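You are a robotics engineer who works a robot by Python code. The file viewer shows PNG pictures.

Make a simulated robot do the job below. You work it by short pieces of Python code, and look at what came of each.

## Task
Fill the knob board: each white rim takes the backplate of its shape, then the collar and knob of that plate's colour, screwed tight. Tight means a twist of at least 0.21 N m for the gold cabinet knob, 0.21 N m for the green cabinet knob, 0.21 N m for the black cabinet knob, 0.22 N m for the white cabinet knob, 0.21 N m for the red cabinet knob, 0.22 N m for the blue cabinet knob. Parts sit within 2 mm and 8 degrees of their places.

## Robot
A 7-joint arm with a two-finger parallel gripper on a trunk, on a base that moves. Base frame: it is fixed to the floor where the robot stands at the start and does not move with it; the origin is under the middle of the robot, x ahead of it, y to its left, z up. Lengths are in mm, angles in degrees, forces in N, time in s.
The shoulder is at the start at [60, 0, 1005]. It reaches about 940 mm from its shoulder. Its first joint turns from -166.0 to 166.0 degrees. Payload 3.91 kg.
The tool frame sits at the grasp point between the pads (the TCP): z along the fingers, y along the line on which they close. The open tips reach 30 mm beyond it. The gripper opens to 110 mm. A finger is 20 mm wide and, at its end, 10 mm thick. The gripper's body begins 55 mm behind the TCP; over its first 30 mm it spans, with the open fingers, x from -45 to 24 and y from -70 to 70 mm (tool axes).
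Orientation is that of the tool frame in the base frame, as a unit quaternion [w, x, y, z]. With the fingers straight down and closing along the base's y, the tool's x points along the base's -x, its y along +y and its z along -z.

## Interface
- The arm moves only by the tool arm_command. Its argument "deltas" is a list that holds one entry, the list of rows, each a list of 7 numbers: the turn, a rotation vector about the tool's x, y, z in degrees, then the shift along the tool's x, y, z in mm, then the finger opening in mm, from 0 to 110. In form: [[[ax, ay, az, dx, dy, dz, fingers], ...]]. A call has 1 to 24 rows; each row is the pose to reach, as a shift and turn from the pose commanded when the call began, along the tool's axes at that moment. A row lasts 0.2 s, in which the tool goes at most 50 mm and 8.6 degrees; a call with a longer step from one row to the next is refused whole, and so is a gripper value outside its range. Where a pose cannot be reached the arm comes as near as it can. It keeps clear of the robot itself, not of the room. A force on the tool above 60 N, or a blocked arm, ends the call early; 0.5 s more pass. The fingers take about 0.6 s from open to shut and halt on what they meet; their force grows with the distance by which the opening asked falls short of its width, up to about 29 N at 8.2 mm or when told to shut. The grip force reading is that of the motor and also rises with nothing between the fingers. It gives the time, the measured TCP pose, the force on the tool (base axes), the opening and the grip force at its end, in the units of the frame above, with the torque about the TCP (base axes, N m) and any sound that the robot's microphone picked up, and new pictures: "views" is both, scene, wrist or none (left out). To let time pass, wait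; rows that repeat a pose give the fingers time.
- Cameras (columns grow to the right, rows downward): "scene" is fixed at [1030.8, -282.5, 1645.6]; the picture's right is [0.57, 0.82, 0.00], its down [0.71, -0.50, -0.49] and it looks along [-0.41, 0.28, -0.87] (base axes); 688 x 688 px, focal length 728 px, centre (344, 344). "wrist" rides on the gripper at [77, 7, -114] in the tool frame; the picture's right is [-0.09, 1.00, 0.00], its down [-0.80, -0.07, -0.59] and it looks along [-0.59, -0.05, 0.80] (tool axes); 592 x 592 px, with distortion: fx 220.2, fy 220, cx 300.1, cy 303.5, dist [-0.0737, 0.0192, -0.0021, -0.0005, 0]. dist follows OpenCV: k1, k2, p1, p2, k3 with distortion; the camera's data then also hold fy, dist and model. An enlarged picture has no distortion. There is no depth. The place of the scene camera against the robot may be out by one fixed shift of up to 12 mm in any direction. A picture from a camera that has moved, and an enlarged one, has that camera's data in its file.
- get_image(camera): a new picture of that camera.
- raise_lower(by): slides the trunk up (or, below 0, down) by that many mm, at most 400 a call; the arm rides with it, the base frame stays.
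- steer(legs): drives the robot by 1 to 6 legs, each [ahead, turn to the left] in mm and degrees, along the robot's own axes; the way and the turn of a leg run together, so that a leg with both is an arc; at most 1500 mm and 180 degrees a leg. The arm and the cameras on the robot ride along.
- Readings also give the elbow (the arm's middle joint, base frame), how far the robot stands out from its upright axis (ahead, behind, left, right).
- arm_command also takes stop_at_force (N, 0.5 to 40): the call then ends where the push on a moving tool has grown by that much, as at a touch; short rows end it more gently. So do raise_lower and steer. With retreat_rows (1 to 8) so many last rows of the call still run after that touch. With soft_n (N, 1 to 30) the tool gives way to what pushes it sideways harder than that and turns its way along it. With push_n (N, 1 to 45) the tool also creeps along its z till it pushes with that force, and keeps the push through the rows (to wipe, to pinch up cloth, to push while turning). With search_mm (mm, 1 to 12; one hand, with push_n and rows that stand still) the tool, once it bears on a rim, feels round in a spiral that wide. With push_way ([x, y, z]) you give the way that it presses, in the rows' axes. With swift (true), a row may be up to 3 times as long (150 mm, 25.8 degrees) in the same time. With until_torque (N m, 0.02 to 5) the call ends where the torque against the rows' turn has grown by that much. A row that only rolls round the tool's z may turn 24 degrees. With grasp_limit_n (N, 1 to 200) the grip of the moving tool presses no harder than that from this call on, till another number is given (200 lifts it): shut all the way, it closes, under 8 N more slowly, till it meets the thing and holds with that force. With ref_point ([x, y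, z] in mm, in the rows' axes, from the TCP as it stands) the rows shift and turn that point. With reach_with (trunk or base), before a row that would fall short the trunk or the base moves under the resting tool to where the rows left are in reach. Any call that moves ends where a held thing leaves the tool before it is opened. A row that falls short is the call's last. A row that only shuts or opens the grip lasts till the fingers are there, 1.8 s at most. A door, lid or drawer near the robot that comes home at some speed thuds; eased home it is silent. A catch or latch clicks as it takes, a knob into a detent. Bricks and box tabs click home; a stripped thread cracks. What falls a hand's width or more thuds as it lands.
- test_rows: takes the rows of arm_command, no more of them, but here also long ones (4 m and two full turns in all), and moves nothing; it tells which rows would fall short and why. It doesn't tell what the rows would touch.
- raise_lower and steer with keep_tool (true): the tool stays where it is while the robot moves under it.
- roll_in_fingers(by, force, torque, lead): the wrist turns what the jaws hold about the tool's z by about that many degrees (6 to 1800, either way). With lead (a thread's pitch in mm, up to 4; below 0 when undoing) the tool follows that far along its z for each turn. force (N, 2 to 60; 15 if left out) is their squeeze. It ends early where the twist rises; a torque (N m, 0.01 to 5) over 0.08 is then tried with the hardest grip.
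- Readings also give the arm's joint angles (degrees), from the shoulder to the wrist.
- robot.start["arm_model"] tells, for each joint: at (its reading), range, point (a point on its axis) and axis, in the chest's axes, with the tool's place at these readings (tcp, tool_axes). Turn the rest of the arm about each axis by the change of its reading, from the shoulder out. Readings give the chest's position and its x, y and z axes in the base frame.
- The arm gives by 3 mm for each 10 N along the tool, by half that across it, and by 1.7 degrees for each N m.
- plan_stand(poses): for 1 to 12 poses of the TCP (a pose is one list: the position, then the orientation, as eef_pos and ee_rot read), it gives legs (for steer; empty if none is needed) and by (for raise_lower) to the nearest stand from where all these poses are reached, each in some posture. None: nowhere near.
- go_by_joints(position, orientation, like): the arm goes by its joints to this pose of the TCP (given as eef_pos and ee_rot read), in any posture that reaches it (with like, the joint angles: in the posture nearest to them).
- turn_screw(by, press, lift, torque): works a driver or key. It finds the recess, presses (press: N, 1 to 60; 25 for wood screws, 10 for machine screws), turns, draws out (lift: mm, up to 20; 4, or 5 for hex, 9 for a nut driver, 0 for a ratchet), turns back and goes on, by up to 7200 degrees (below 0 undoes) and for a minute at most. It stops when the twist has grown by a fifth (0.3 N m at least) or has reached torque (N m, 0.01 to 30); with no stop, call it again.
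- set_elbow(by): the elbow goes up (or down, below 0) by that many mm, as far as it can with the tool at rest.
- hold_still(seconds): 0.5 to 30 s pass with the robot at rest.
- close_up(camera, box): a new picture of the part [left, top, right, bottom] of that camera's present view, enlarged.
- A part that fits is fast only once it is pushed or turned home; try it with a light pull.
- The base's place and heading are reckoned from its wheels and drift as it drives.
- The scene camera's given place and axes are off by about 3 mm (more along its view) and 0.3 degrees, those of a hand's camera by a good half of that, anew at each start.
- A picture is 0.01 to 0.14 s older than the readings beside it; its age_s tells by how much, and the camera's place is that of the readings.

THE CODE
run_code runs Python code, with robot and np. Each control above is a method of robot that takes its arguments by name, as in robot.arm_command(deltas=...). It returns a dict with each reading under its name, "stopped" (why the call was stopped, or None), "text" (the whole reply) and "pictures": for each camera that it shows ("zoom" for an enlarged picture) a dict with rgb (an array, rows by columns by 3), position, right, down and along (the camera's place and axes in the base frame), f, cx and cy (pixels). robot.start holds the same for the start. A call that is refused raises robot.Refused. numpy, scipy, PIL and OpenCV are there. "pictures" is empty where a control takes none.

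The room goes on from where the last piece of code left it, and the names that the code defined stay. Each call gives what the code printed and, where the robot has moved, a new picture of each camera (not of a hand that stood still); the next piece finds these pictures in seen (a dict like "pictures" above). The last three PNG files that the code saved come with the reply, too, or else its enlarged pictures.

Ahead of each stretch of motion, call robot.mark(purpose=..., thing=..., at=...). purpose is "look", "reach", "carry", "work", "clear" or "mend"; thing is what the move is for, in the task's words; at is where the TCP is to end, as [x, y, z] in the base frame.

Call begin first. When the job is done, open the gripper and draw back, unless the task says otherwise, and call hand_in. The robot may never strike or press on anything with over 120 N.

Request:
begin()

```text
The code runs in /workdir/runs/start0.
time: 0.0
eef_pos: [408.4, -53.3, 1112.1]
ee_rot: [0.0, 0.0, 1.0, 0.0]
contact_force: [-0.3, 0.8, 0.4]
ft_torque: [0.0, -0.01, 0.01]
width: 109.9
grasp_force: 0.1
joint angles: [6.0, -4.6, -2.4, 112.3, -0.2, 72.3, -8.3]
elbow: [65.8, -4.6, 1384.2]
trunk travel left (down, up): [-450.0, 160.0]
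robot x, y, heading: [-1.2, -1.0, 0.1]
stands out: [453.0, 250.0, 258.0, 258.0]
chest position: [0.6, -0.5, 1005.0]
chest axes: [[1.0, 0.0, 0.0], [0.0, 1.0, -0.0001], [0.0, 0.0001, 1.0]]
at 0 s; pictures: scene, wrist
```

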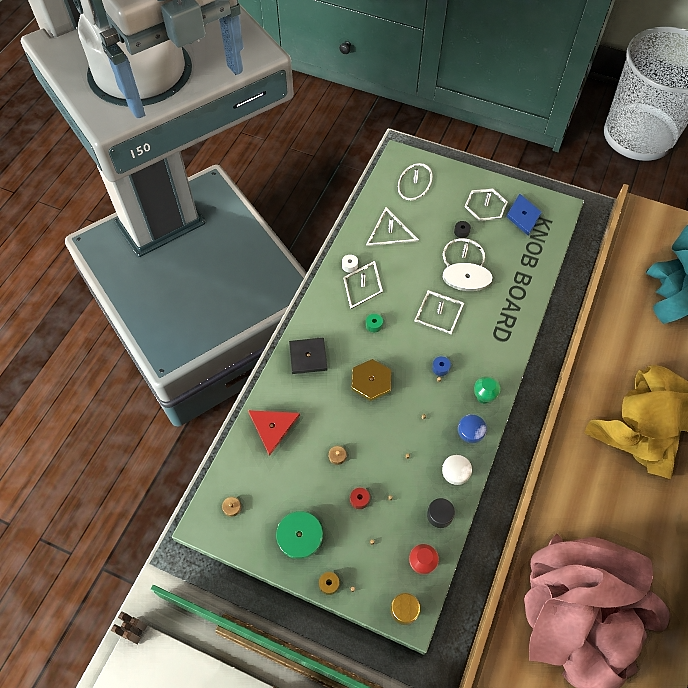

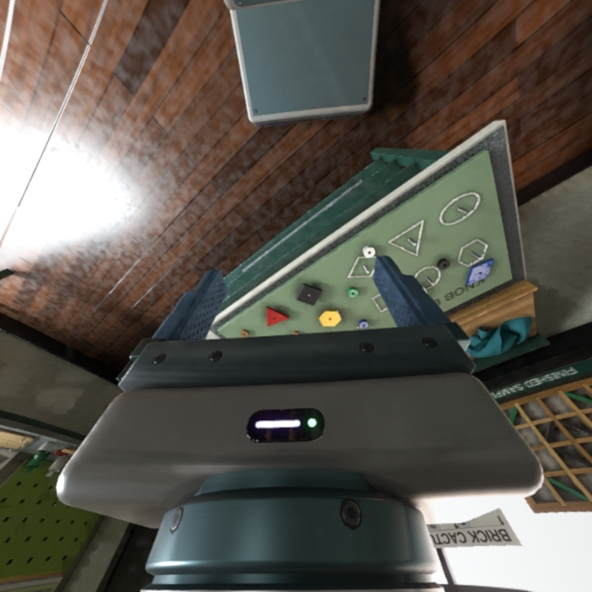

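```python
import json
from PIL import Image
print({k:(v if k!='pictures' else None) for k,v in robot.start.items()})
for c,p in robot.start['pictures'].items():
    print(c,{k:v for k,v in p.items() if k!='rgb'})
r1=robot.close_up(camera='scene',box=[330,140,560,370])
r2=robot.close_up(camera='scene',box=[270,290,520,540])
r3=robot.close_up(camera='scene',box=[200,420,460,680])
print({k:v for k,v in r1['pictures']['zoom'].items() if k!='rgb'}, r1['pictures']['zoom']['rgb'].shape)
```

```text
{'stopped': None, 'text': 'time: 0.0\neef_pos: [408.4, -53.3, 1112.1]\nee_rot: [0.0, 0.0, 1.0, 0.0]\ncontact_force: [-0.3, 0.8, 0.4]\nft_torque: [0.0, -0.01, 0.01]\nwidth: 109.9\ngrasp_force: 0.1\njoint angles: [6.0, -4.6, -2.4, 112.3, -0.2, 72.3, -8.3]\nelbow: [65.8, -4.6, 1384.2]\ntrunk travel left (down, up): [-450.0, 160.0]\nrobot x, y, heading: [-1.2, -1.0, 0.1]\nstands out: [453.0, 250.0, 258.0, 258.0]\nchest position: [0.6, -0.5, 1005.0]\nchest axes: [[1.0, 0.0, 0.0], [0.0, 1.0, -0.0001], [0.0, 0.0001, 1.0]]', 'time': 0.0, 'eef_pos': [408.4, -53.3, 1112.1], 'ee_rot': [0.0, 0.0, 1.0, 0.0], 'contact_force': [-0.3, 0.8, 0.4], 'ft_torque': [0.0, -0.01, 0.01], 'width': 109.9, 'grasp_force': 0.1, 'joint angles': [6.0, -4.6, -2.4, 112.3, -0.2, 72.3, -8.3], 'elbow': [65.8, -4.6, 1384.2], 'trunk travel left (down, up)': [-450.0, 160.0], 'robot x, y, heading': [-1.2, -1.0, 0.1], 'stands out': [453.0, 250.0, 258.0, 258.0], 'chest position': [0.6, -0.5, 1005.0], 'chest axes': [[1.0, 0.0, 0.0], [0.0, 1.0, -0.0001], [0.0, 0.0001, 1.0]], 'pictures': None, 'arm_model': {'at': [6.05, -4.57, -2.35, 112.27, -0.2, 72.29, -8.33], 'range': [[-164.0, 164.0], [-84.0, 118.0], [-147.0, 147.0], [2.0, 147.0], [-164.0, 164.0], [-115.0, 115.0], [-172.0, 172.0]], 'point': [[60.0, -0.1, -159.9], [60.0, -0.1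, 0.1], [51.0, 0.9, 113.7], [67.1, -2.4, 381.9], [184.1, -19.7, 383.8], [408.4, -52.5, 311.4], [408.4, -52.5, 241.4]], 'axis': [[0.0, 0.0001, -1.0], [0.1054, 0.9944, 0.0001], [-0.0792, 0.0083, 0.9968], [0.1459, 0.9893, 0.0033], [0.9426, -0.138, -0.3042], [0.1449, 0.9894, 0.0], [0.0, 0.0, -1.0]], 'slides': [False, False, False, False, False, False, False], 'tcp': [408.4, -52.5, 106.4], 'tool_axes': [[-1.0, 0.0, 0.0], [0.0, 1.0, 0.0], [0.0, 0.0, -1.0]]}}
scene {'position': array([1030.8, -282.5, 1645.6]), 'right': array([0.57  , 0.8216, 0.    ]), 'down': array([ 0.7142, -0.4955, -0.4943]), 'along': array([-0.4062,  0.2818, -0.8693]), 'f': 727.7, 'cx': 344.0, 'cy': 344.0, 'age_s': 0.068}
wrist {'position': array([ 331.5,  -45.8, 1226. ]), 'right': array([ 8.780e-02,  9.961e-01, -2.000e-04]), 'down': array([ 0.8008, -0.0704,  0.5948]), 'along': array([ 0.5925, -0.0524, -0.8039]), 'f': 220.2, 'cx': 300.1, 'cy': 303.5, 'fy': 220.0, 'dist': array([-0.0737,  0.0192, -0.0021, -0.0005,  0.    ]), 'model': 'radial', 'age_s': 0.036}
{'position': array([1030.8, -282.5, 1645.6]), 'right': array([0.57  , 0.8216, 0.    ]), 'down': array([ 0.7142, -0.4955, -0.4943]), 'along': array([-0.4062,  0.2818, -0.8693]), 'f': 2176.8, 'cx': 41.9, 'cy': 610.2, 'age_s': 0.068} (688, 688, 3)
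at 0 s; pictures: 002_zoom.png, 003_zoom.png, 004_zoom.png
```

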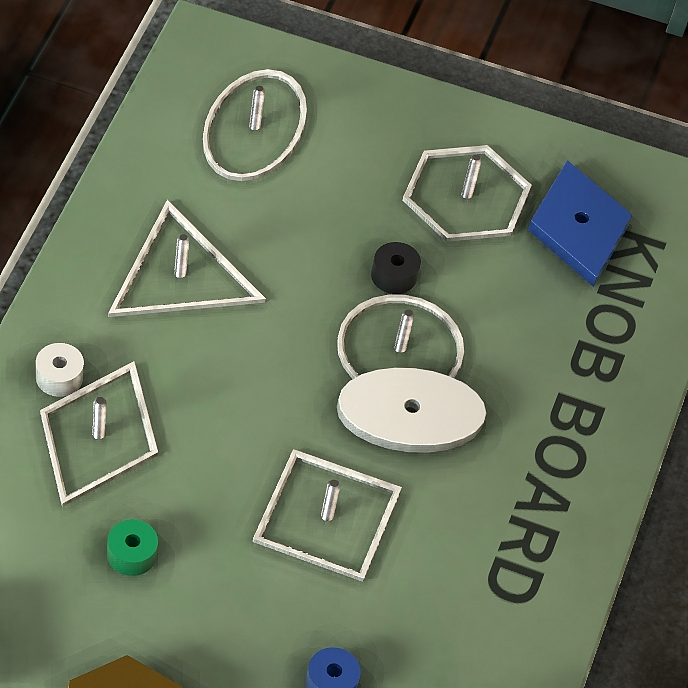

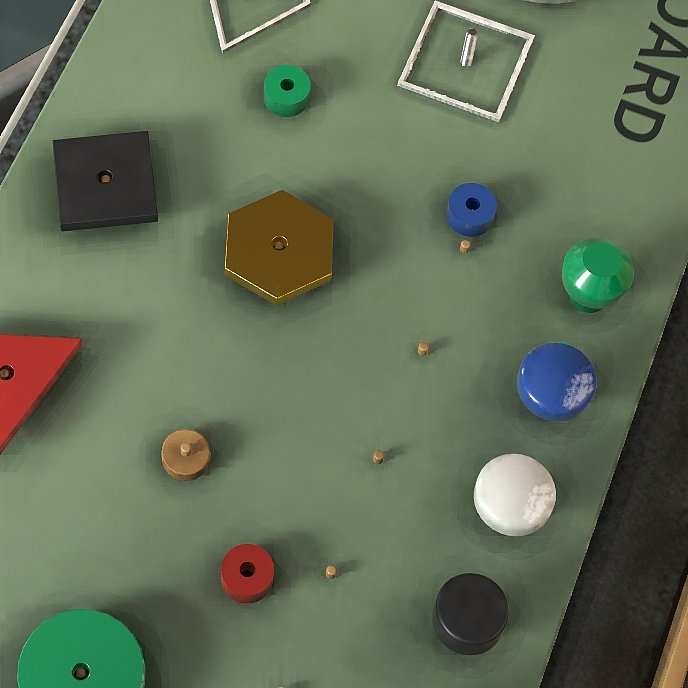

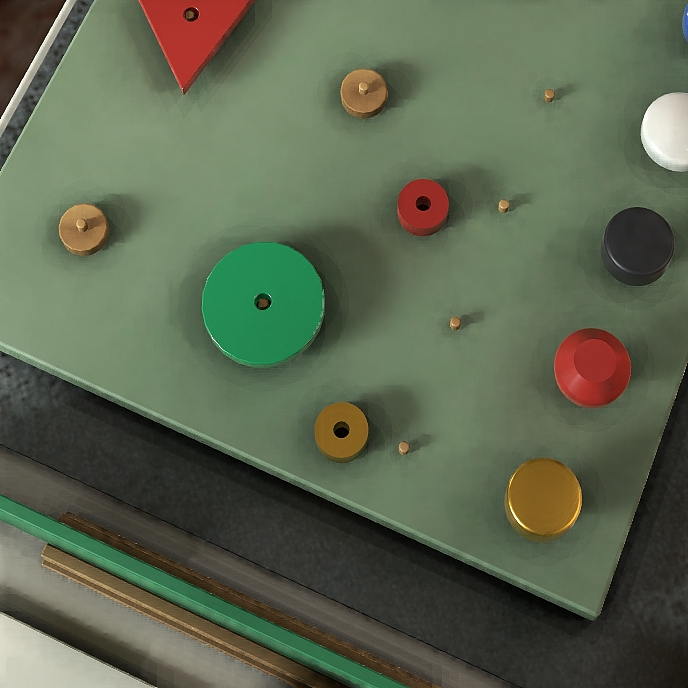

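```python
import cv2
from scipy.spatial.transform import Rotation as Rot
def ray(p,u,v):
    if 'dist' in p and p.get('dist') is not None and np.any(p['dist']):
        K=np.array([[p['f'],0,p['cx']],[0,p.get('fy',p['f']),p['cy']],[0,0,1]])
        xy=cv2.undistortPointsIter(np.array([[[u,v]]],float),K,np.array(p['dist'],float),None,None,(3,100,1e-9))[0,0]
    else:
        xy=[(u-p['cx'])/p['f'],(v-p['cy'])/p.get('fy',p['f'])]
    d=np.array(p['along'])+xy[0]*np.array(p['right'])+xy[1]*np.array(p['down'])
    return np.array(p['position'],float),d/np.linalg.norm(d)
def onz(p,u,v,z):
    o,d=ray(p,u,v); return o+d*(z-o[2])/d[2]
def proj(p,X):
    X=np.atleast_2d(np.array(X,float))-np.array(p['position'])
    c=np.stack([X@np.array(p['right']),X@np.array(p['down']),X@np.array(p['along'])],1)
    x=c[:,0]/c[:,2];y=c[:,1]/c[:,2]
    if p.get('dist') is not None:
        k1,k2,p1,p2,k3=p['dist'];r2=x*x+y*y;rad=1+k1*r2+k2*r2**2+k3*r2**3
        x,y=x*rad+2*p1*x*y+p2*(r2+2*x*x),y*rad+p1*(r2+2*y*y)+2*p2*x*y
    return np.stack([p['cx']+p['f']*x,p['cy']+p.get('fy',p['f'])*y],1)
def tri(rays):
    A=np.zeros((3,3));b=np.zeros(3)
    for o,d in rays:
        M=np.eye(3)-np.outer(d,d);A+=M;b+=M@o
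    X=np.linalg.solve(A,b)
    return X,[float(np.linalg.norm(np.cross(X-o,d))) for o,d in rays]
S0=robot.start['pictures']['scene'];W0=robot.start['pictures']['wrist']
a=robot.close_up(camera='wrist',box=[340,150,520,330])['pictures']['zoom']
b=robot.close_up(camera='scene',box=[430,170,545,300])['pictures']['zoom']
c=robot.close_up(camera='wrist',box=[220,220,400,400])['pictures']['zoom']
print({k:v for k,v in a.items() if k!='rgb'},a['rgb'].shape,b['rgb'].shape)
```

```text
{'position': array([ 331.5,  -45.8, 1226. ]), 'right': array([ 8.780e-02,  9.961e-01, -2.000e-04]), 'down': array([ 0.8008, -0.0704,  0.5948]), 'along': array([ 0.5925, -0.0524, -0.8039]), 'f': 665.2, 'cx': -121.2, 'cy': 500.0, 'age_s': 0.036} (592, 592, 3) (688, 688, 3)
at 0 s; pictures: 005_zoom.png, 006_zoom.png, 007_zoom.png
```

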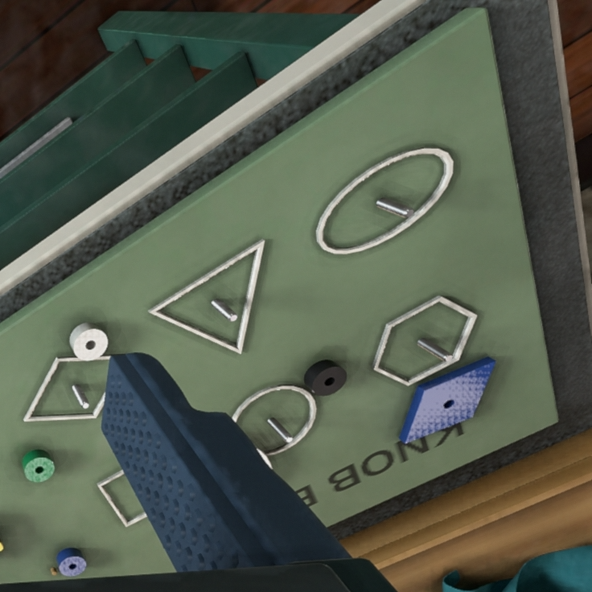

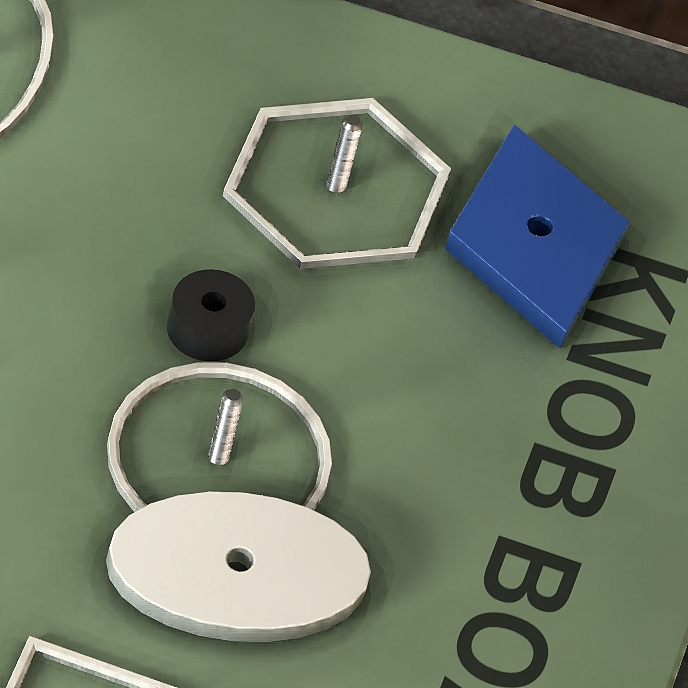

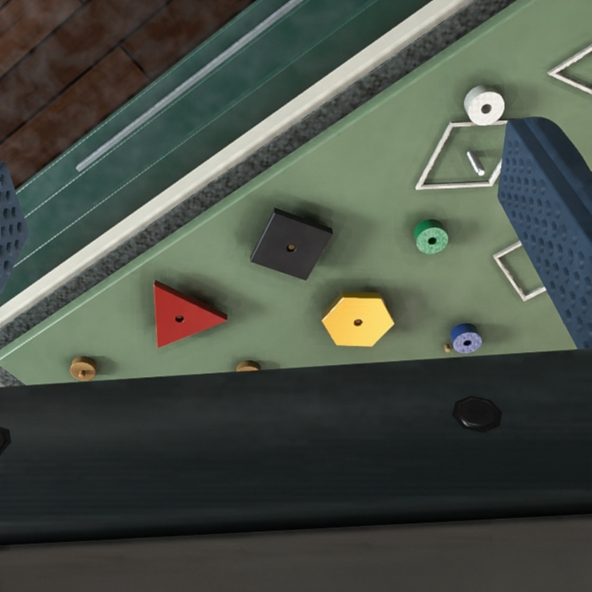

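```python
Z1=r1['pictures']['zoom'];Z2=r2['pictures']['zoom'];Z3=r3['pictures']['zoom']
pairs={
'tri1':(Z1,(168,202),a,(264,241)),'tri2':(Z1,(109,315),a,(150,312)),'tri3':(Z1,(266,298),a,(241,352)),
'ovalstud_top':(Z1,(259,91),a,(407,213)),'ovalstud_base':(Z1,(255,127),a,(380,204)),
'hexstud_top':(Z1,(473,163),a,(448,357)),'hexstud_base':(Z1,(468,195),a,(421,343)),
'tristud_top':(Z1,(182,239),a,(233,317)),'tristud_base':(Z1,(180,274),a,(215,302)),
'bluehole':(Z1,(582,217),a,(449,404)),
'blackcol':(Z1,(397,260),a,(328,380)),'whitecol':(Z1,(60,362),a,(90,345)),'greencol':(Z1,(133,541),a,(39,469)),
'bluecol':(Z2,(473,204),a,(73,565)),
'blackpl':(Z2,(105,176),c,(291,247)),'goldpl':(Z2,(279,243),c,(358,322)),'redpl':(Z3,(191,14),c,(179,319)),
'stand':(Z3,(82,224),c,(83,374)),
'boardcorner':(Z1,(178,1),a,(484,8)),
}
for k,(p,uv,q,uv2) in pairs.items():
    X,e=tri([ray(p,*uv),ray(q,*uv2)]);print(k,X.round(1),np.round(e,1))
```

```text
tri1 [471.1 185.1 789.2] [1.7 1.7]
tri2 [511.8 119.9 788.6] [2.3 2.3]
tri3 [547.2 188.9 788.2] [1.5 1.5]
ovalstud_top [454.7 252.4 813.2] [0.9 0.9]
ovalstud_base [455.4 252.2 787.5] [1.1 1.1]
hexstud_top [551.5 314.  811.2] [2.3 2.3]
hexstud_base [552.6 314.4 786.1] [1. 1.]
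tristud_top [509.6 163.9 813.7] [2. 2.]
tristud_base [509.8 164.1 786.2] [1.5 1.5]
bluehole [599.9 347.6 793. ] [1.1 1.1]
blackcol [570.3 251.3 796.6] [0.9 0.9]
whitecol [527.6  79.2 798.8] [2. 2.]
greencol [628.   50.1 796.9] [2.5 2.5]
bluecol [732.4  85.  795.4] [2.7 2.7]
blackpl [622.1 -53.4 801.2] [3. 3.]
goldpl [698.7  -5.3 800.7] [3.2 3.2]
redpl [ 682.5 -146.3  801.6] [3.6 3.6]
stand [ 740.  -239.4  796.5] [4.6 4.6]
boardcorner [359.8 273.2 786.4] [0.9 0.9]
at 0 s; pictures: none, as the robot has not moved
```

```python
np.set_printoptions(suppress=True,precision=2,linewidth=160)
for n,uv,z in [('tbl1',(388,130),772),('tbl2',(76,688),772),('b1',(390,140),785),('b2',(583,200),785),('b3',(427,650),785),('b4',(173,537),785),
 ('kgreen',(487,388),815),('kblue',(472,428),810),('kwhite',(457,469),810),('kblack',(441,512),810),('kred',(424,558),812),('kgold',(406,607),812),
 ('greenpl',(299,534),802),('goldcol',(329,582),797),('redcol',(360,496),797),('whitepl',(467,276),795)]:
    print(n,onz(S0,*uv,z))
for z in (200,250,300,350):
    print(z,[onz(S0,*uv,z)[:2] for uv in [(65,240),(218,165),(160,403)]],[onz(W0,*uv,z)[:2] for uv in [(248,120),(372,108)]])
for z in (780,810,840):
    print('chest',z,[onz(S0,*uv,z)[:2] for uv in [(22,40),(104,150),(291,57)]])
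k1=robot.close_up(camera='scene',box=[415,355,530,470])['pictures']['zoom']
k2=robot.close_up(camera='scene',box=[385,440,500,555])['pictures']['zoom']
k3=robot.close_up(camera='scene',box=[340,525,455,640])['pictures']['zoom']
```

```text
tbl1 [328.76 293.34 772.  ]
tbl2 [ 810.21 -484.48  772.  ]
b1 [359.04 274.14 785.  ]
b2 [628.86 442.24 785.  ]
b3 [ 998.15 -148.95  785.  ]
b4 [ 729.09 -319.22  785.  ]
kgreen [798.94  99.27 815.  ]
kblue [829.2   50.46 810.  ]
kwhite [860.03   1.46 810.  ]
kblack [890.31 -47.2  810.  ]
kred [921.12 -96.49 812.  ]
kgold [ 951.64 -145.11  812.  ]
greenpl [ 815.35 -196.63  802.  ]
goldcol [ 879.05 -197.88  797.  ]
redcol [ 817.47 -111.16  797.  ]
whitepl [641.63 200.07 795.  ]
200 [array([-284.75, -214.42]), array([-285.  ,  222.93]), array([ 248.02, -228.64])] [array([ 233.6, -229.9]), array([237.12, 223.22])]
250 [array([-239.25, -216.77]), array([-239.49,  205.45]), array([ 275.09, -230.5 ])] [array([ 238.37, -220.93]), array([241.72, 210.11])]
300 [array([-193.75, -219.13]), array([-193.98,  187.97]), array([ 302.17, -232.36])] [array([ 243.14, -211.95]), array([246.32, 197.  ])]
350 [array([-148.25, -221.48]), array([-148.47,  170.48]), array([ 329.24, -234.23])] [array([ 247.91, -202.98]), array([250.92, 183.89])]
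chest 780 [array([-218.72, -118.93]), array([ 109.96, -114.75]), array([ 94.55, 253.25])]
chest 810 [array([-175.42, -124.6 ]), array([ 141.87, -120.56]), array([127.  , 234.69])]
chest 840 [array([-132.11, -130.27]), array([ 173.79, -126.38]), array([159.45, 216.12])]
at 0 s; pictures: 008_zoom.png, 009_zoom.png, 010_zoom.png
```

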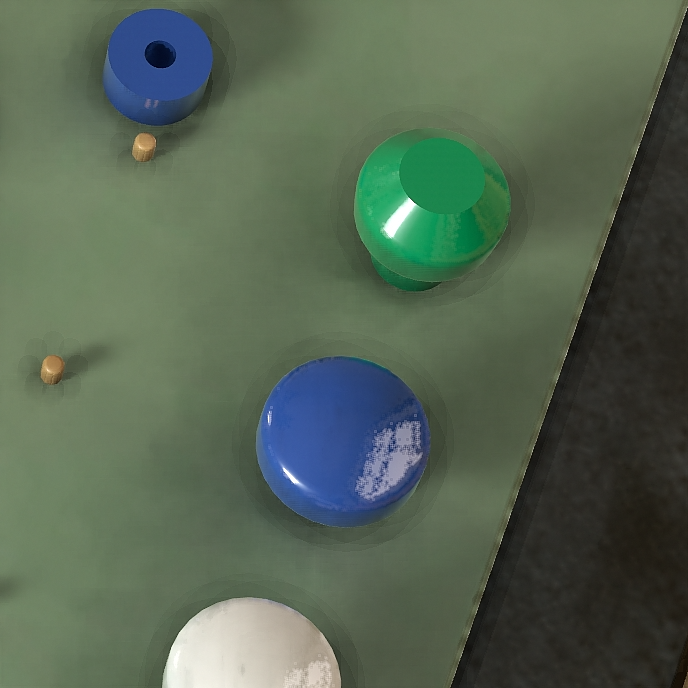

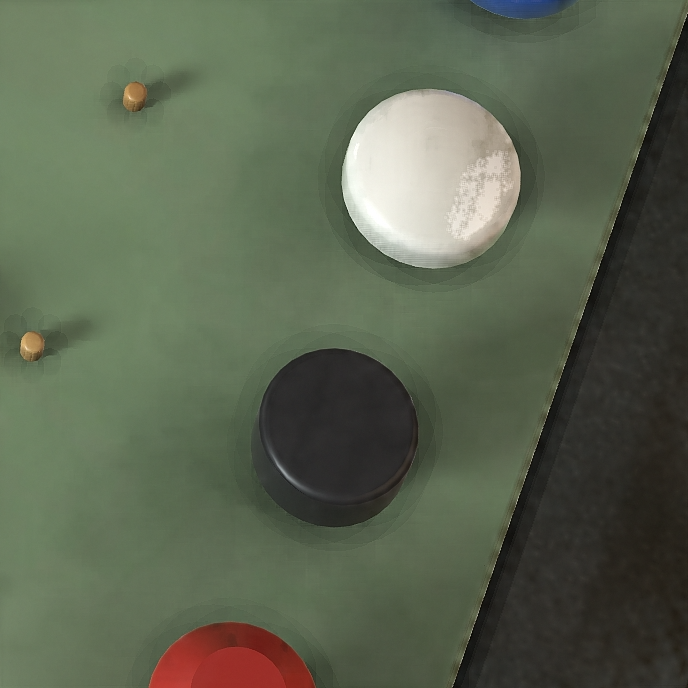

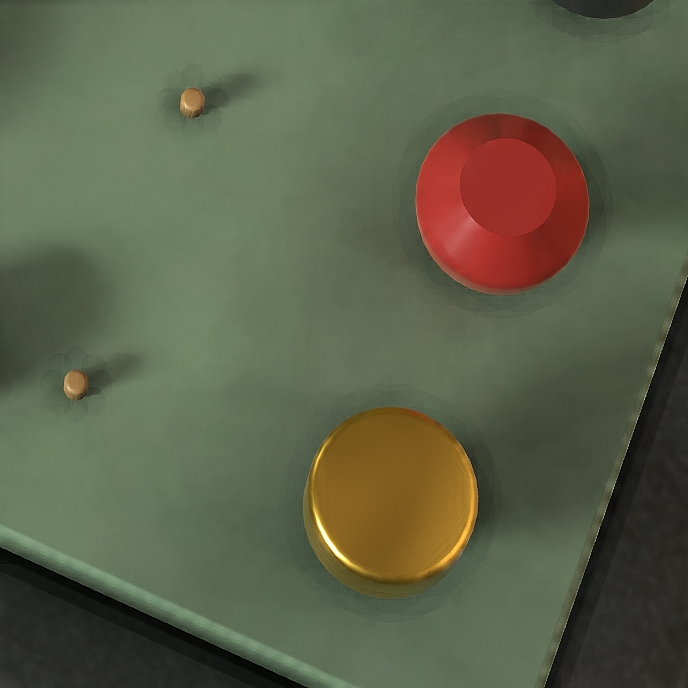

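```python
def zs(u,v,h=57,cam='scene'):
    return robot.close_up(camera=cam,box=[int(u-h),int(v-h),int(u+h),int(v+h)])['pictures']['zoom']
SZ={}
for n,uv in dict(oval=(415,181),hex=(487,203),tri=(391,229),circ=(464,262),dia=(362,282),sq=(440,311),bluepl=(523,213),blackpl=(308,355),goldpl=(372,379),redpl=(274,430),greenpl=(299,534),redcol=(350,480),goldcol=(329,582),greencol=(374,322)).items():
    SZ[n]=zs(*uv)
def sheet(ims,fn,cols=2):
    h=max(i.shape[0] for i in ims);w=max(i.shape[1] for i in ims)
    rows=(len(ims)+cols-1)//cols
    o=np.zeros((rows*h,cols*w,3),np.uint8)
    for k,i in enumerate(ims): o[k//cols*h:k//cols*h+i.shape[0],k%cols*w:k%cols*w+i.shape[1]]=i
    Image.fromarray(o).save(fn)
sheet([SZ[n]['rgb'] for n in ('oval','tri')],'s1.png')
sheet([SZ[n]['rgb'] for n in ('dia','sq')],'s2.png')
sheet([SZ[n]['rgb'] for n in ('circ','bluepl')],'s3.png')
nn=np.array([0.849,0.529]);uu=np.array([-0.529,0.849])
for uv in [(372,150),(372,160),(390,165),(225,275)]:
    X=onz(W0,*uv,0);print(uv,X,X[:2]@nn,X[:2]@uu)
```

```text
(372, 150) [374.72 288.43   0.  ] 470.7195737953215 46.64917530611905
(372, 160) [415.89 291.82   0.  ] 507.4622249708731 27.752394141975742
(390, 165) [442.87 381.54   0.  ] 577.8313488074642 89.65283866315417
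(225, 275) [ 968.39 -582.53    0.  ] 514.005258793367 -1006.8512768082165
at 0 s; pictures: s1.png, s2.png, s3.png
```

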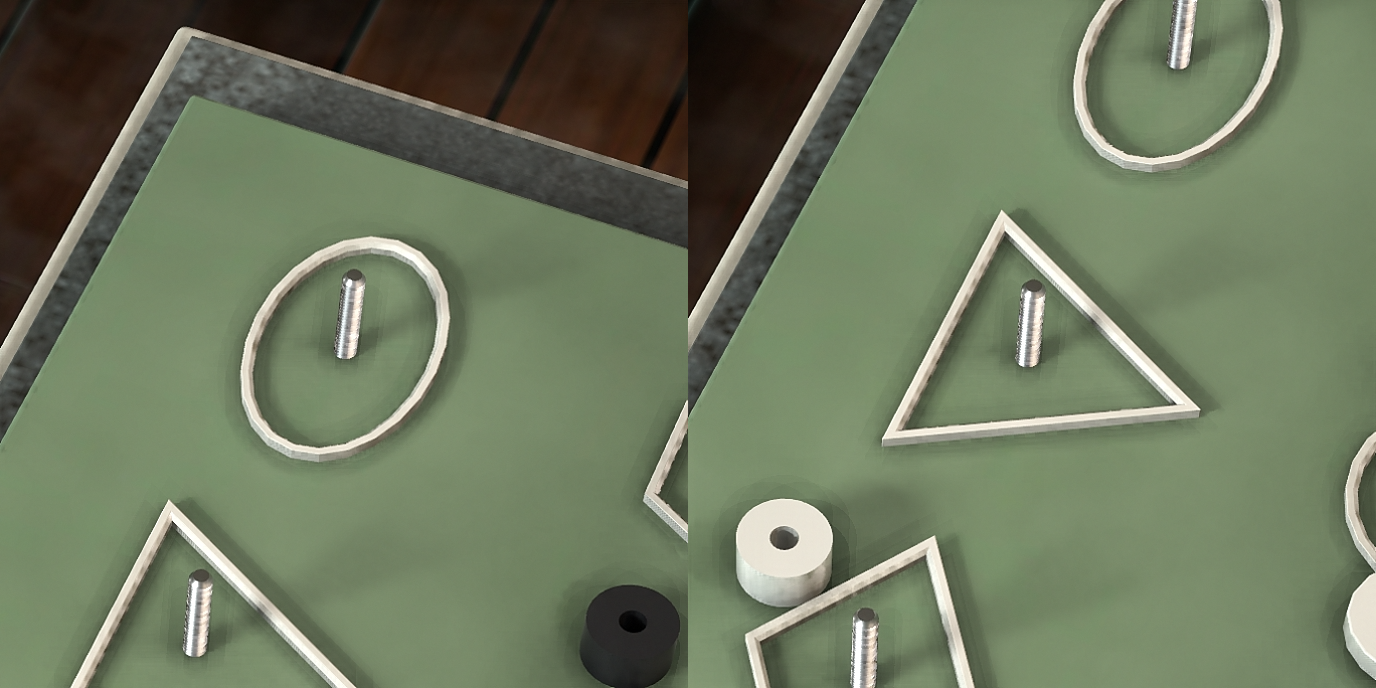

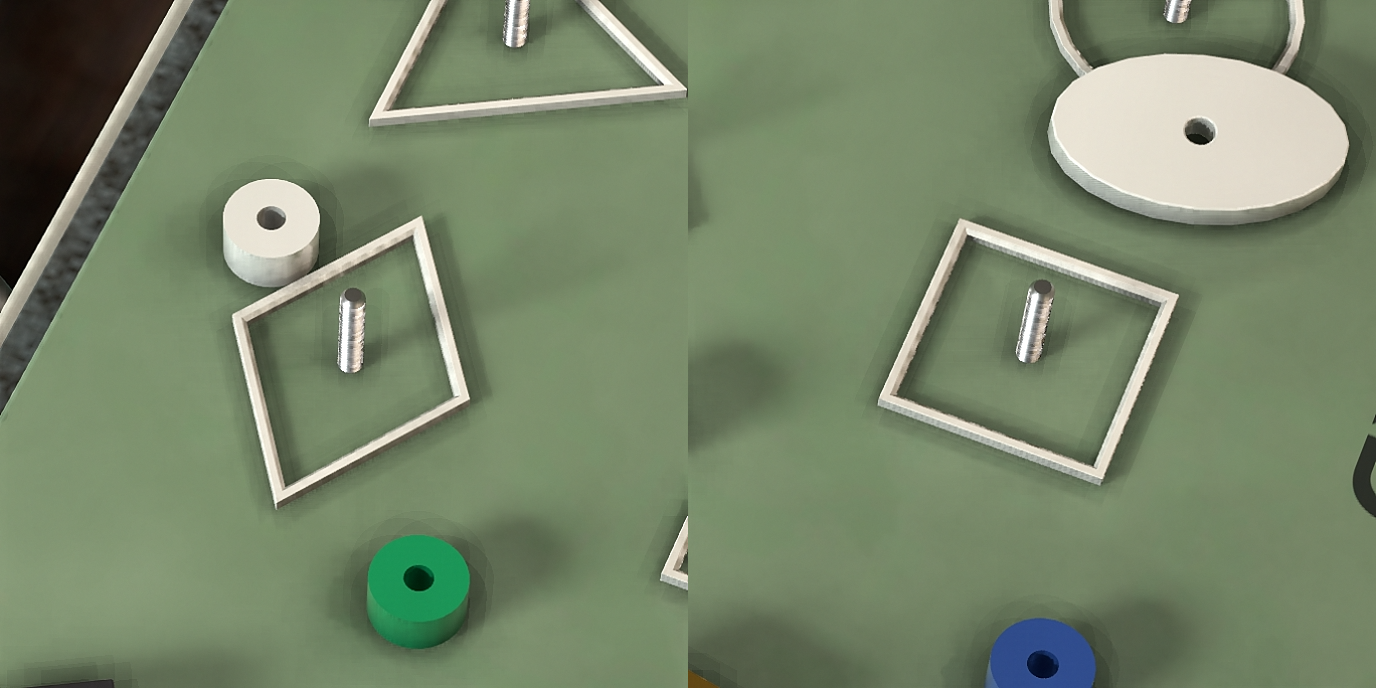

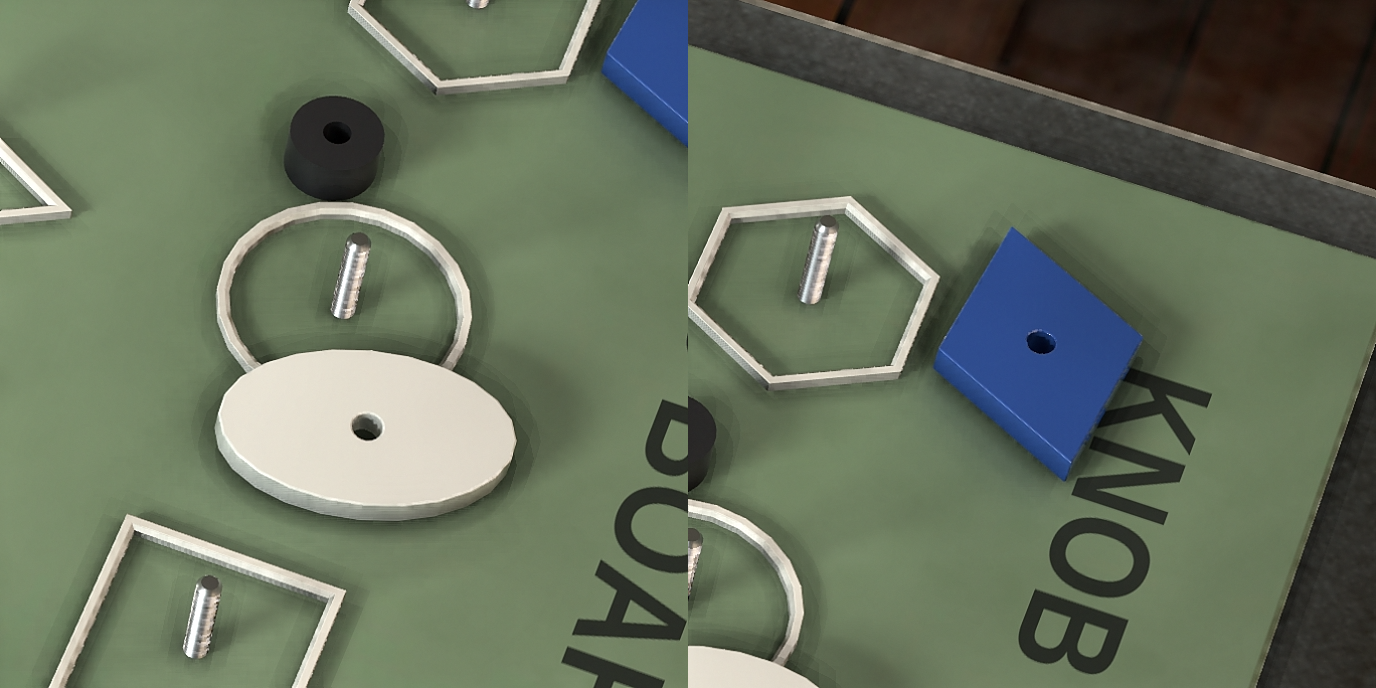

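```python
sheet([SZ[n]['rgb'] for n in ('blackpl','goldpl')],'s1.png')
sheet([SZ[n]['rgb'] for n in ('redpl','greenpl')],'s2.png')
sheet([SZ[n]['rgb'] for n in ('redcol','hex')],'s3.png')
def Rdown(yaw):
    # fingers down; yaw 0: closing along base y, camera toward base -x
    return Rot.from_euler('z',yaw,degrees=True)*Rot.from_quat([0,1,0,0])
def q_of(R):
    x,y,z,w=R.as_quat();return [float(w),float(x),float(y),float(z)]
def R_of(q): return Rot.from_quat([q[1],q[2],q[3],q[0]])
P=[[455,252,820],[600,348,820],[552,314,900],[952,-145,830],[952,-145,900],[799,99,830],[879,-198,820],[682,-146,820],[527,79,820]]
r=robot.plan_stand(poses=[p+q_of(Rdown(32)) for p in P]);print(r['text'])
```

```text
legs: [[0.0, -36.9], [375.0, 0.0], [0.0, 36.9]]
by: 0.0
at 0 s; pictures: scene, wrist, s1.png, s2.png, s3.png
```

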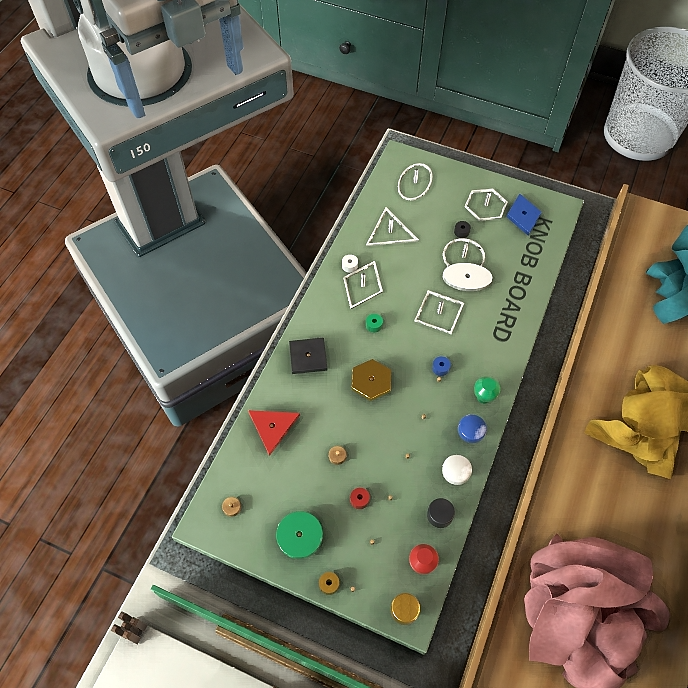

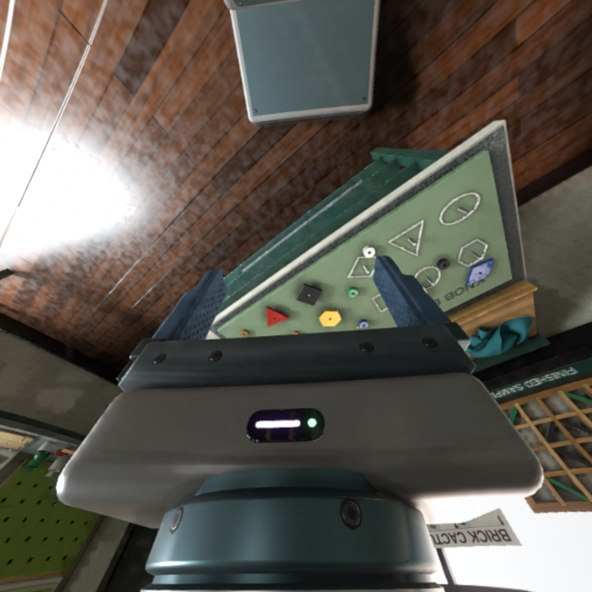

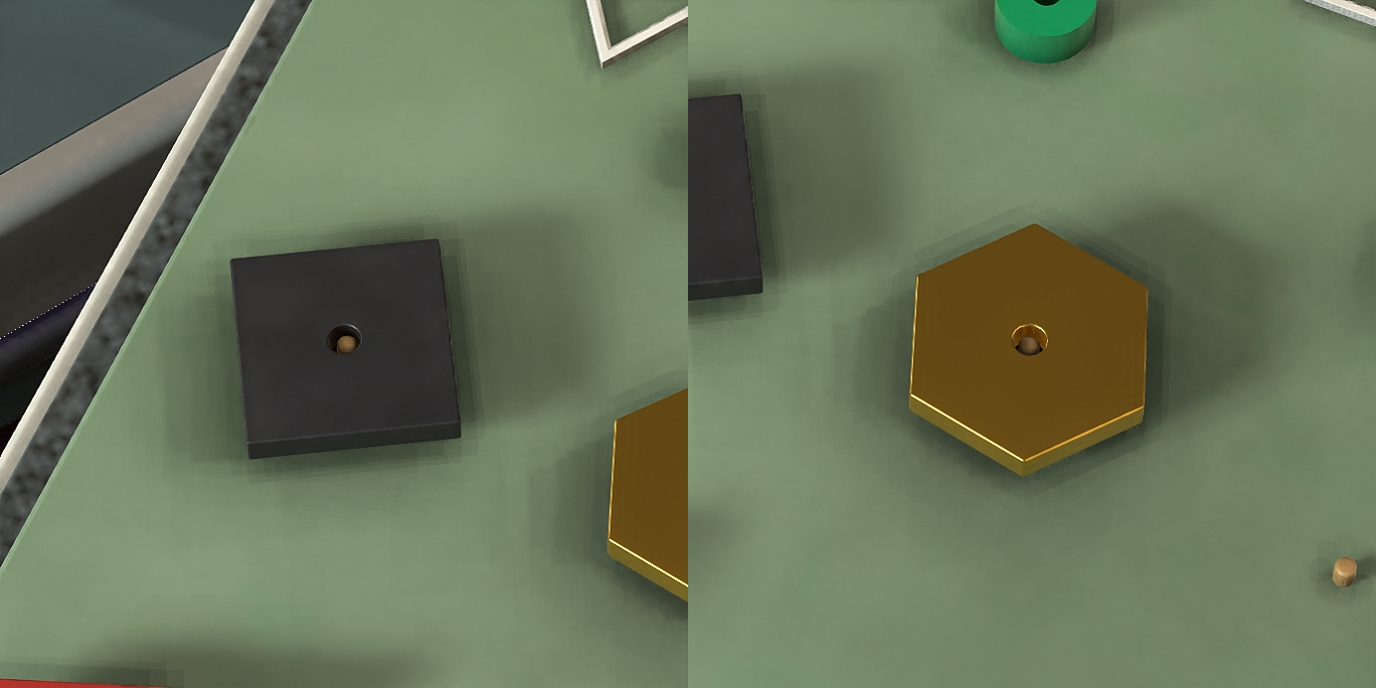

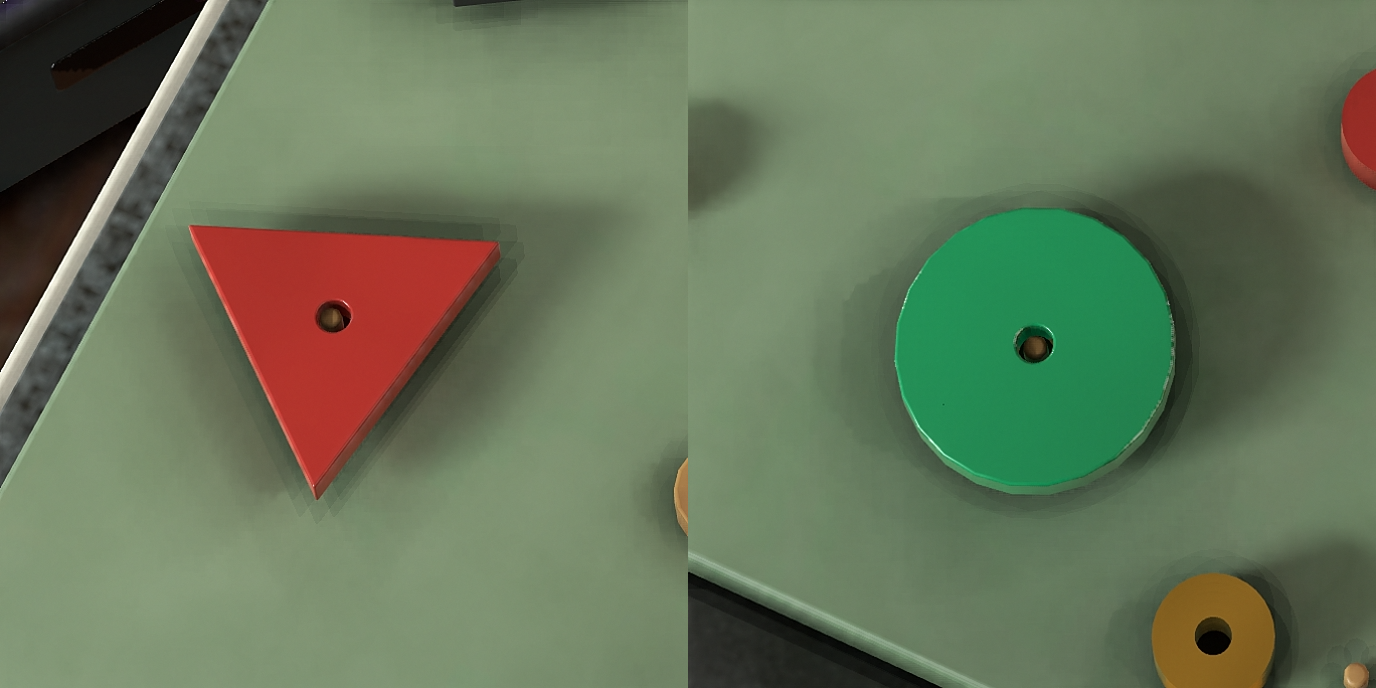

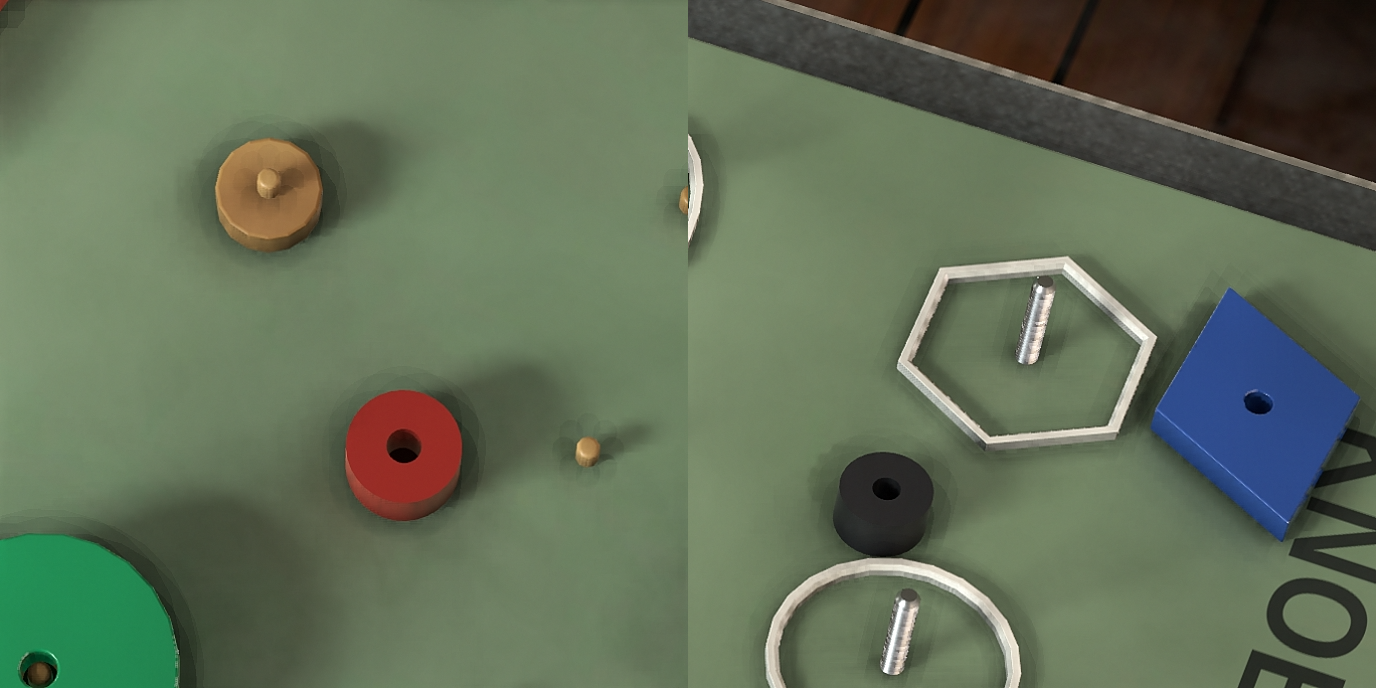

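```python
robot.mark(purpose='reach',thing='knob board',at=[640,-45,1112])
r=robot.steer(legs=[[0,-48],[275,0],[90,80]])
print(r['text'])
```

```text
time: 7.7
eef_pos: [636.6, -33.6, 1111.6]
ee_rot: [0.0, -0.291, 0.957, 0.0]
contact_force: [0.7, 0.2, -0.1]
ft_torque: [0.02, -0.03, -0.02]
width: 109.9
grasp_force: 0.0
joint angles: [6.1, -4.5, -2.4, 112.3, -0.2, 72.3, -8.3]
elbow: [326.7, -180.2, 1387.0]
trunk travel left (down, up): [-450.0, 160.0]
robot x, y, heading: [270.6, -222.8, 33.8]
stands out: [453.0, 254.0, 258.0, 258.0]
chest position: [268.9, -218.2, 1005.1]
chest axes: [[0.8297, 0.5582, 0.0001], [-0.5582, 0.8297, 0.0], [-0.0001, -0.0001, 1.0]]
at 8 s; pictures: scene, wrist
```

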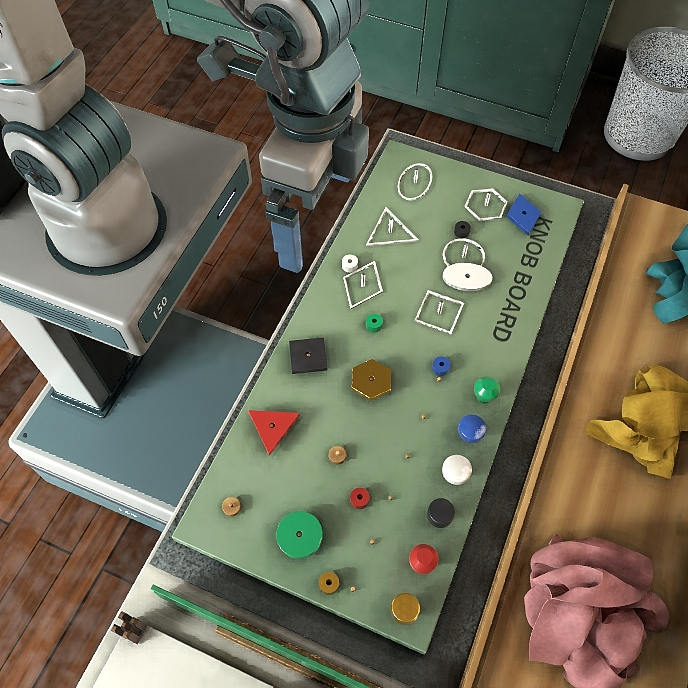

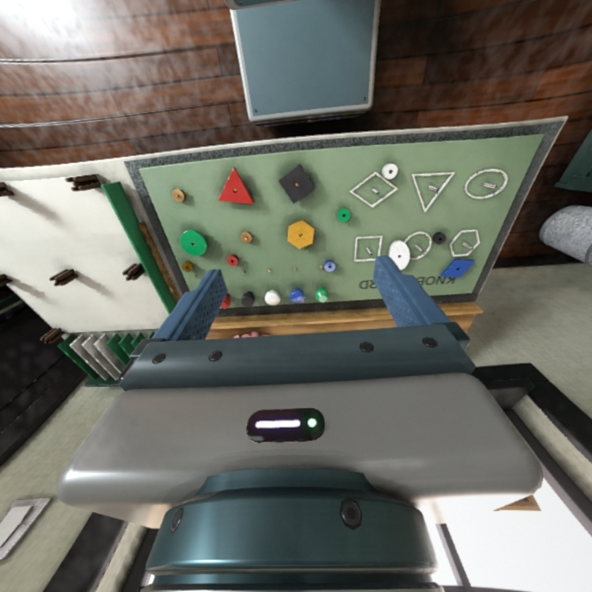

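```python
W1=seen['wrist'];S1=seen['scene'];st1=r
print({k:v for k,v in W1.items() if k!='rgb'});print({k:v for k,v in S1.items() if k!='rgb'})
WZ1={}
for n,uv in dict(a=(460,190),b=(380,205),c=(440,255),d=(285,205),e=(215,225),f=(290,275)).items():
    WZ1[n]=zs(*uv,h=52,cam='wrist')
sheet([WZ1[n]['rgb'] for n in 'ab'],'s1.png')
sheet([WZ1[n]['rgb'] for n in 'cd'],'s2.png')
sheet([WZ1[n]['rgb'] for n in 'ef'],'s3.png')
for n in WZ1: print(n,{k:v for k,v in WZ1[n].items() if k!='rgb'})
```

```text
{'position': array([ 569.1,  -69.6, 1226.1]), 'right': array([-0.48,  0.88, -0.  ]), 'down': array([0.7 , 0.39, 0.6 ]), 'along': array([ 0.52,  0.29, -0.8 ]), 'f': 220.2, 'cx': 300.1, 'cy': 303.5, 'fy': 220.0, 'dist': array([-0.07,  0.02, -0.  , -0.  ,  0.  ]), 'model': 'radial', 'age_s': 0.033}
{'position': array([1030.9, -282.5, 1645.6]), 'right': array([0.57, 0.82, 0.  ]), 'down': array([ 0.71, -0.5 , -0.49]), 'along': array([-0.41,  0.28, -0.87]), 'f': 727.7, 'cx': 344.0, 'cy': 344.0, 'age_s': 0.065}
a {'position': array([ 569.1,  -69.6, 1226.1]), 'right': array([-0.48,  0.88, -0.  ]), 'down': array([0.7 , 0.39, 0.6 ]), 'along': array([ 0.52,  0.29, -0.8 ]), 'f': 1113.1, 'cx': -557.8, 'cy': 901.5, 'age_s': 0.033}
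b {'position': array([ 569.1,  -69.6, 1226.1]), 'right': array([-0.48,  0.88, -0.  ]), 'down': array([0.7 , 0.39, 0.6 ]), 'along': array([ 0.52,  0.29, -0.8 ]), 'f': 1172.2, 'cx': -148.1, 'cy': 840.5, 'age_s': 0.033}
c {'position': array([ 569.1,  -69.6, 1226.1]), 'right': array([-0.48,  0.88, -0.  ]), 'down': array([0.7 , 0.39, 0.6 ]), 'along': array([ 0.52,  0.29, -0.8 ]), 'f': 1138.8, 'cx': -460.4, 'cy': 559.8, 'age_s': 0.033}
d {'position': array([ 569.1,  -69.6, 1226.1]), 'right': array([-0.48,  0.88, -0.  ]), 'down': array([0.7 , 0.39, 0.6 ]), 'along': array([ 0.52,  0.29, -0.8 ]), 'f': 1195.9, 'cx': 380.8, 'cy': 845.0, 'age_s': 0.033}
e {'position': array([ 569.1,  -69.6, 1226.1]), 'right': array([-0.48,  0.88, -0.  ]), 'down': array([0.7 , 0.39, 0.6 ]), 'along': array([ 0.52,  0.29, -0.8 ]), 'f': 1183.4, 'cx': 770.0, 'cy': 733.3, 'age_s': 0.033}
f {'position': array([ 569.1,  -69.6, 1226.1]), 'right': array([-0.48,  0.88, -0.  ]), 'down': array([0.7 , 0.39, 0.6 ]), 'along': array([ 0.52,  0.29, -0.8 ]), 'f': 1237.9, 'cx': 353.7, 'cy': 458.6, 'age_s': 0.033}
at 8 s; pictures: s1.png, s2.png, s3.png
```

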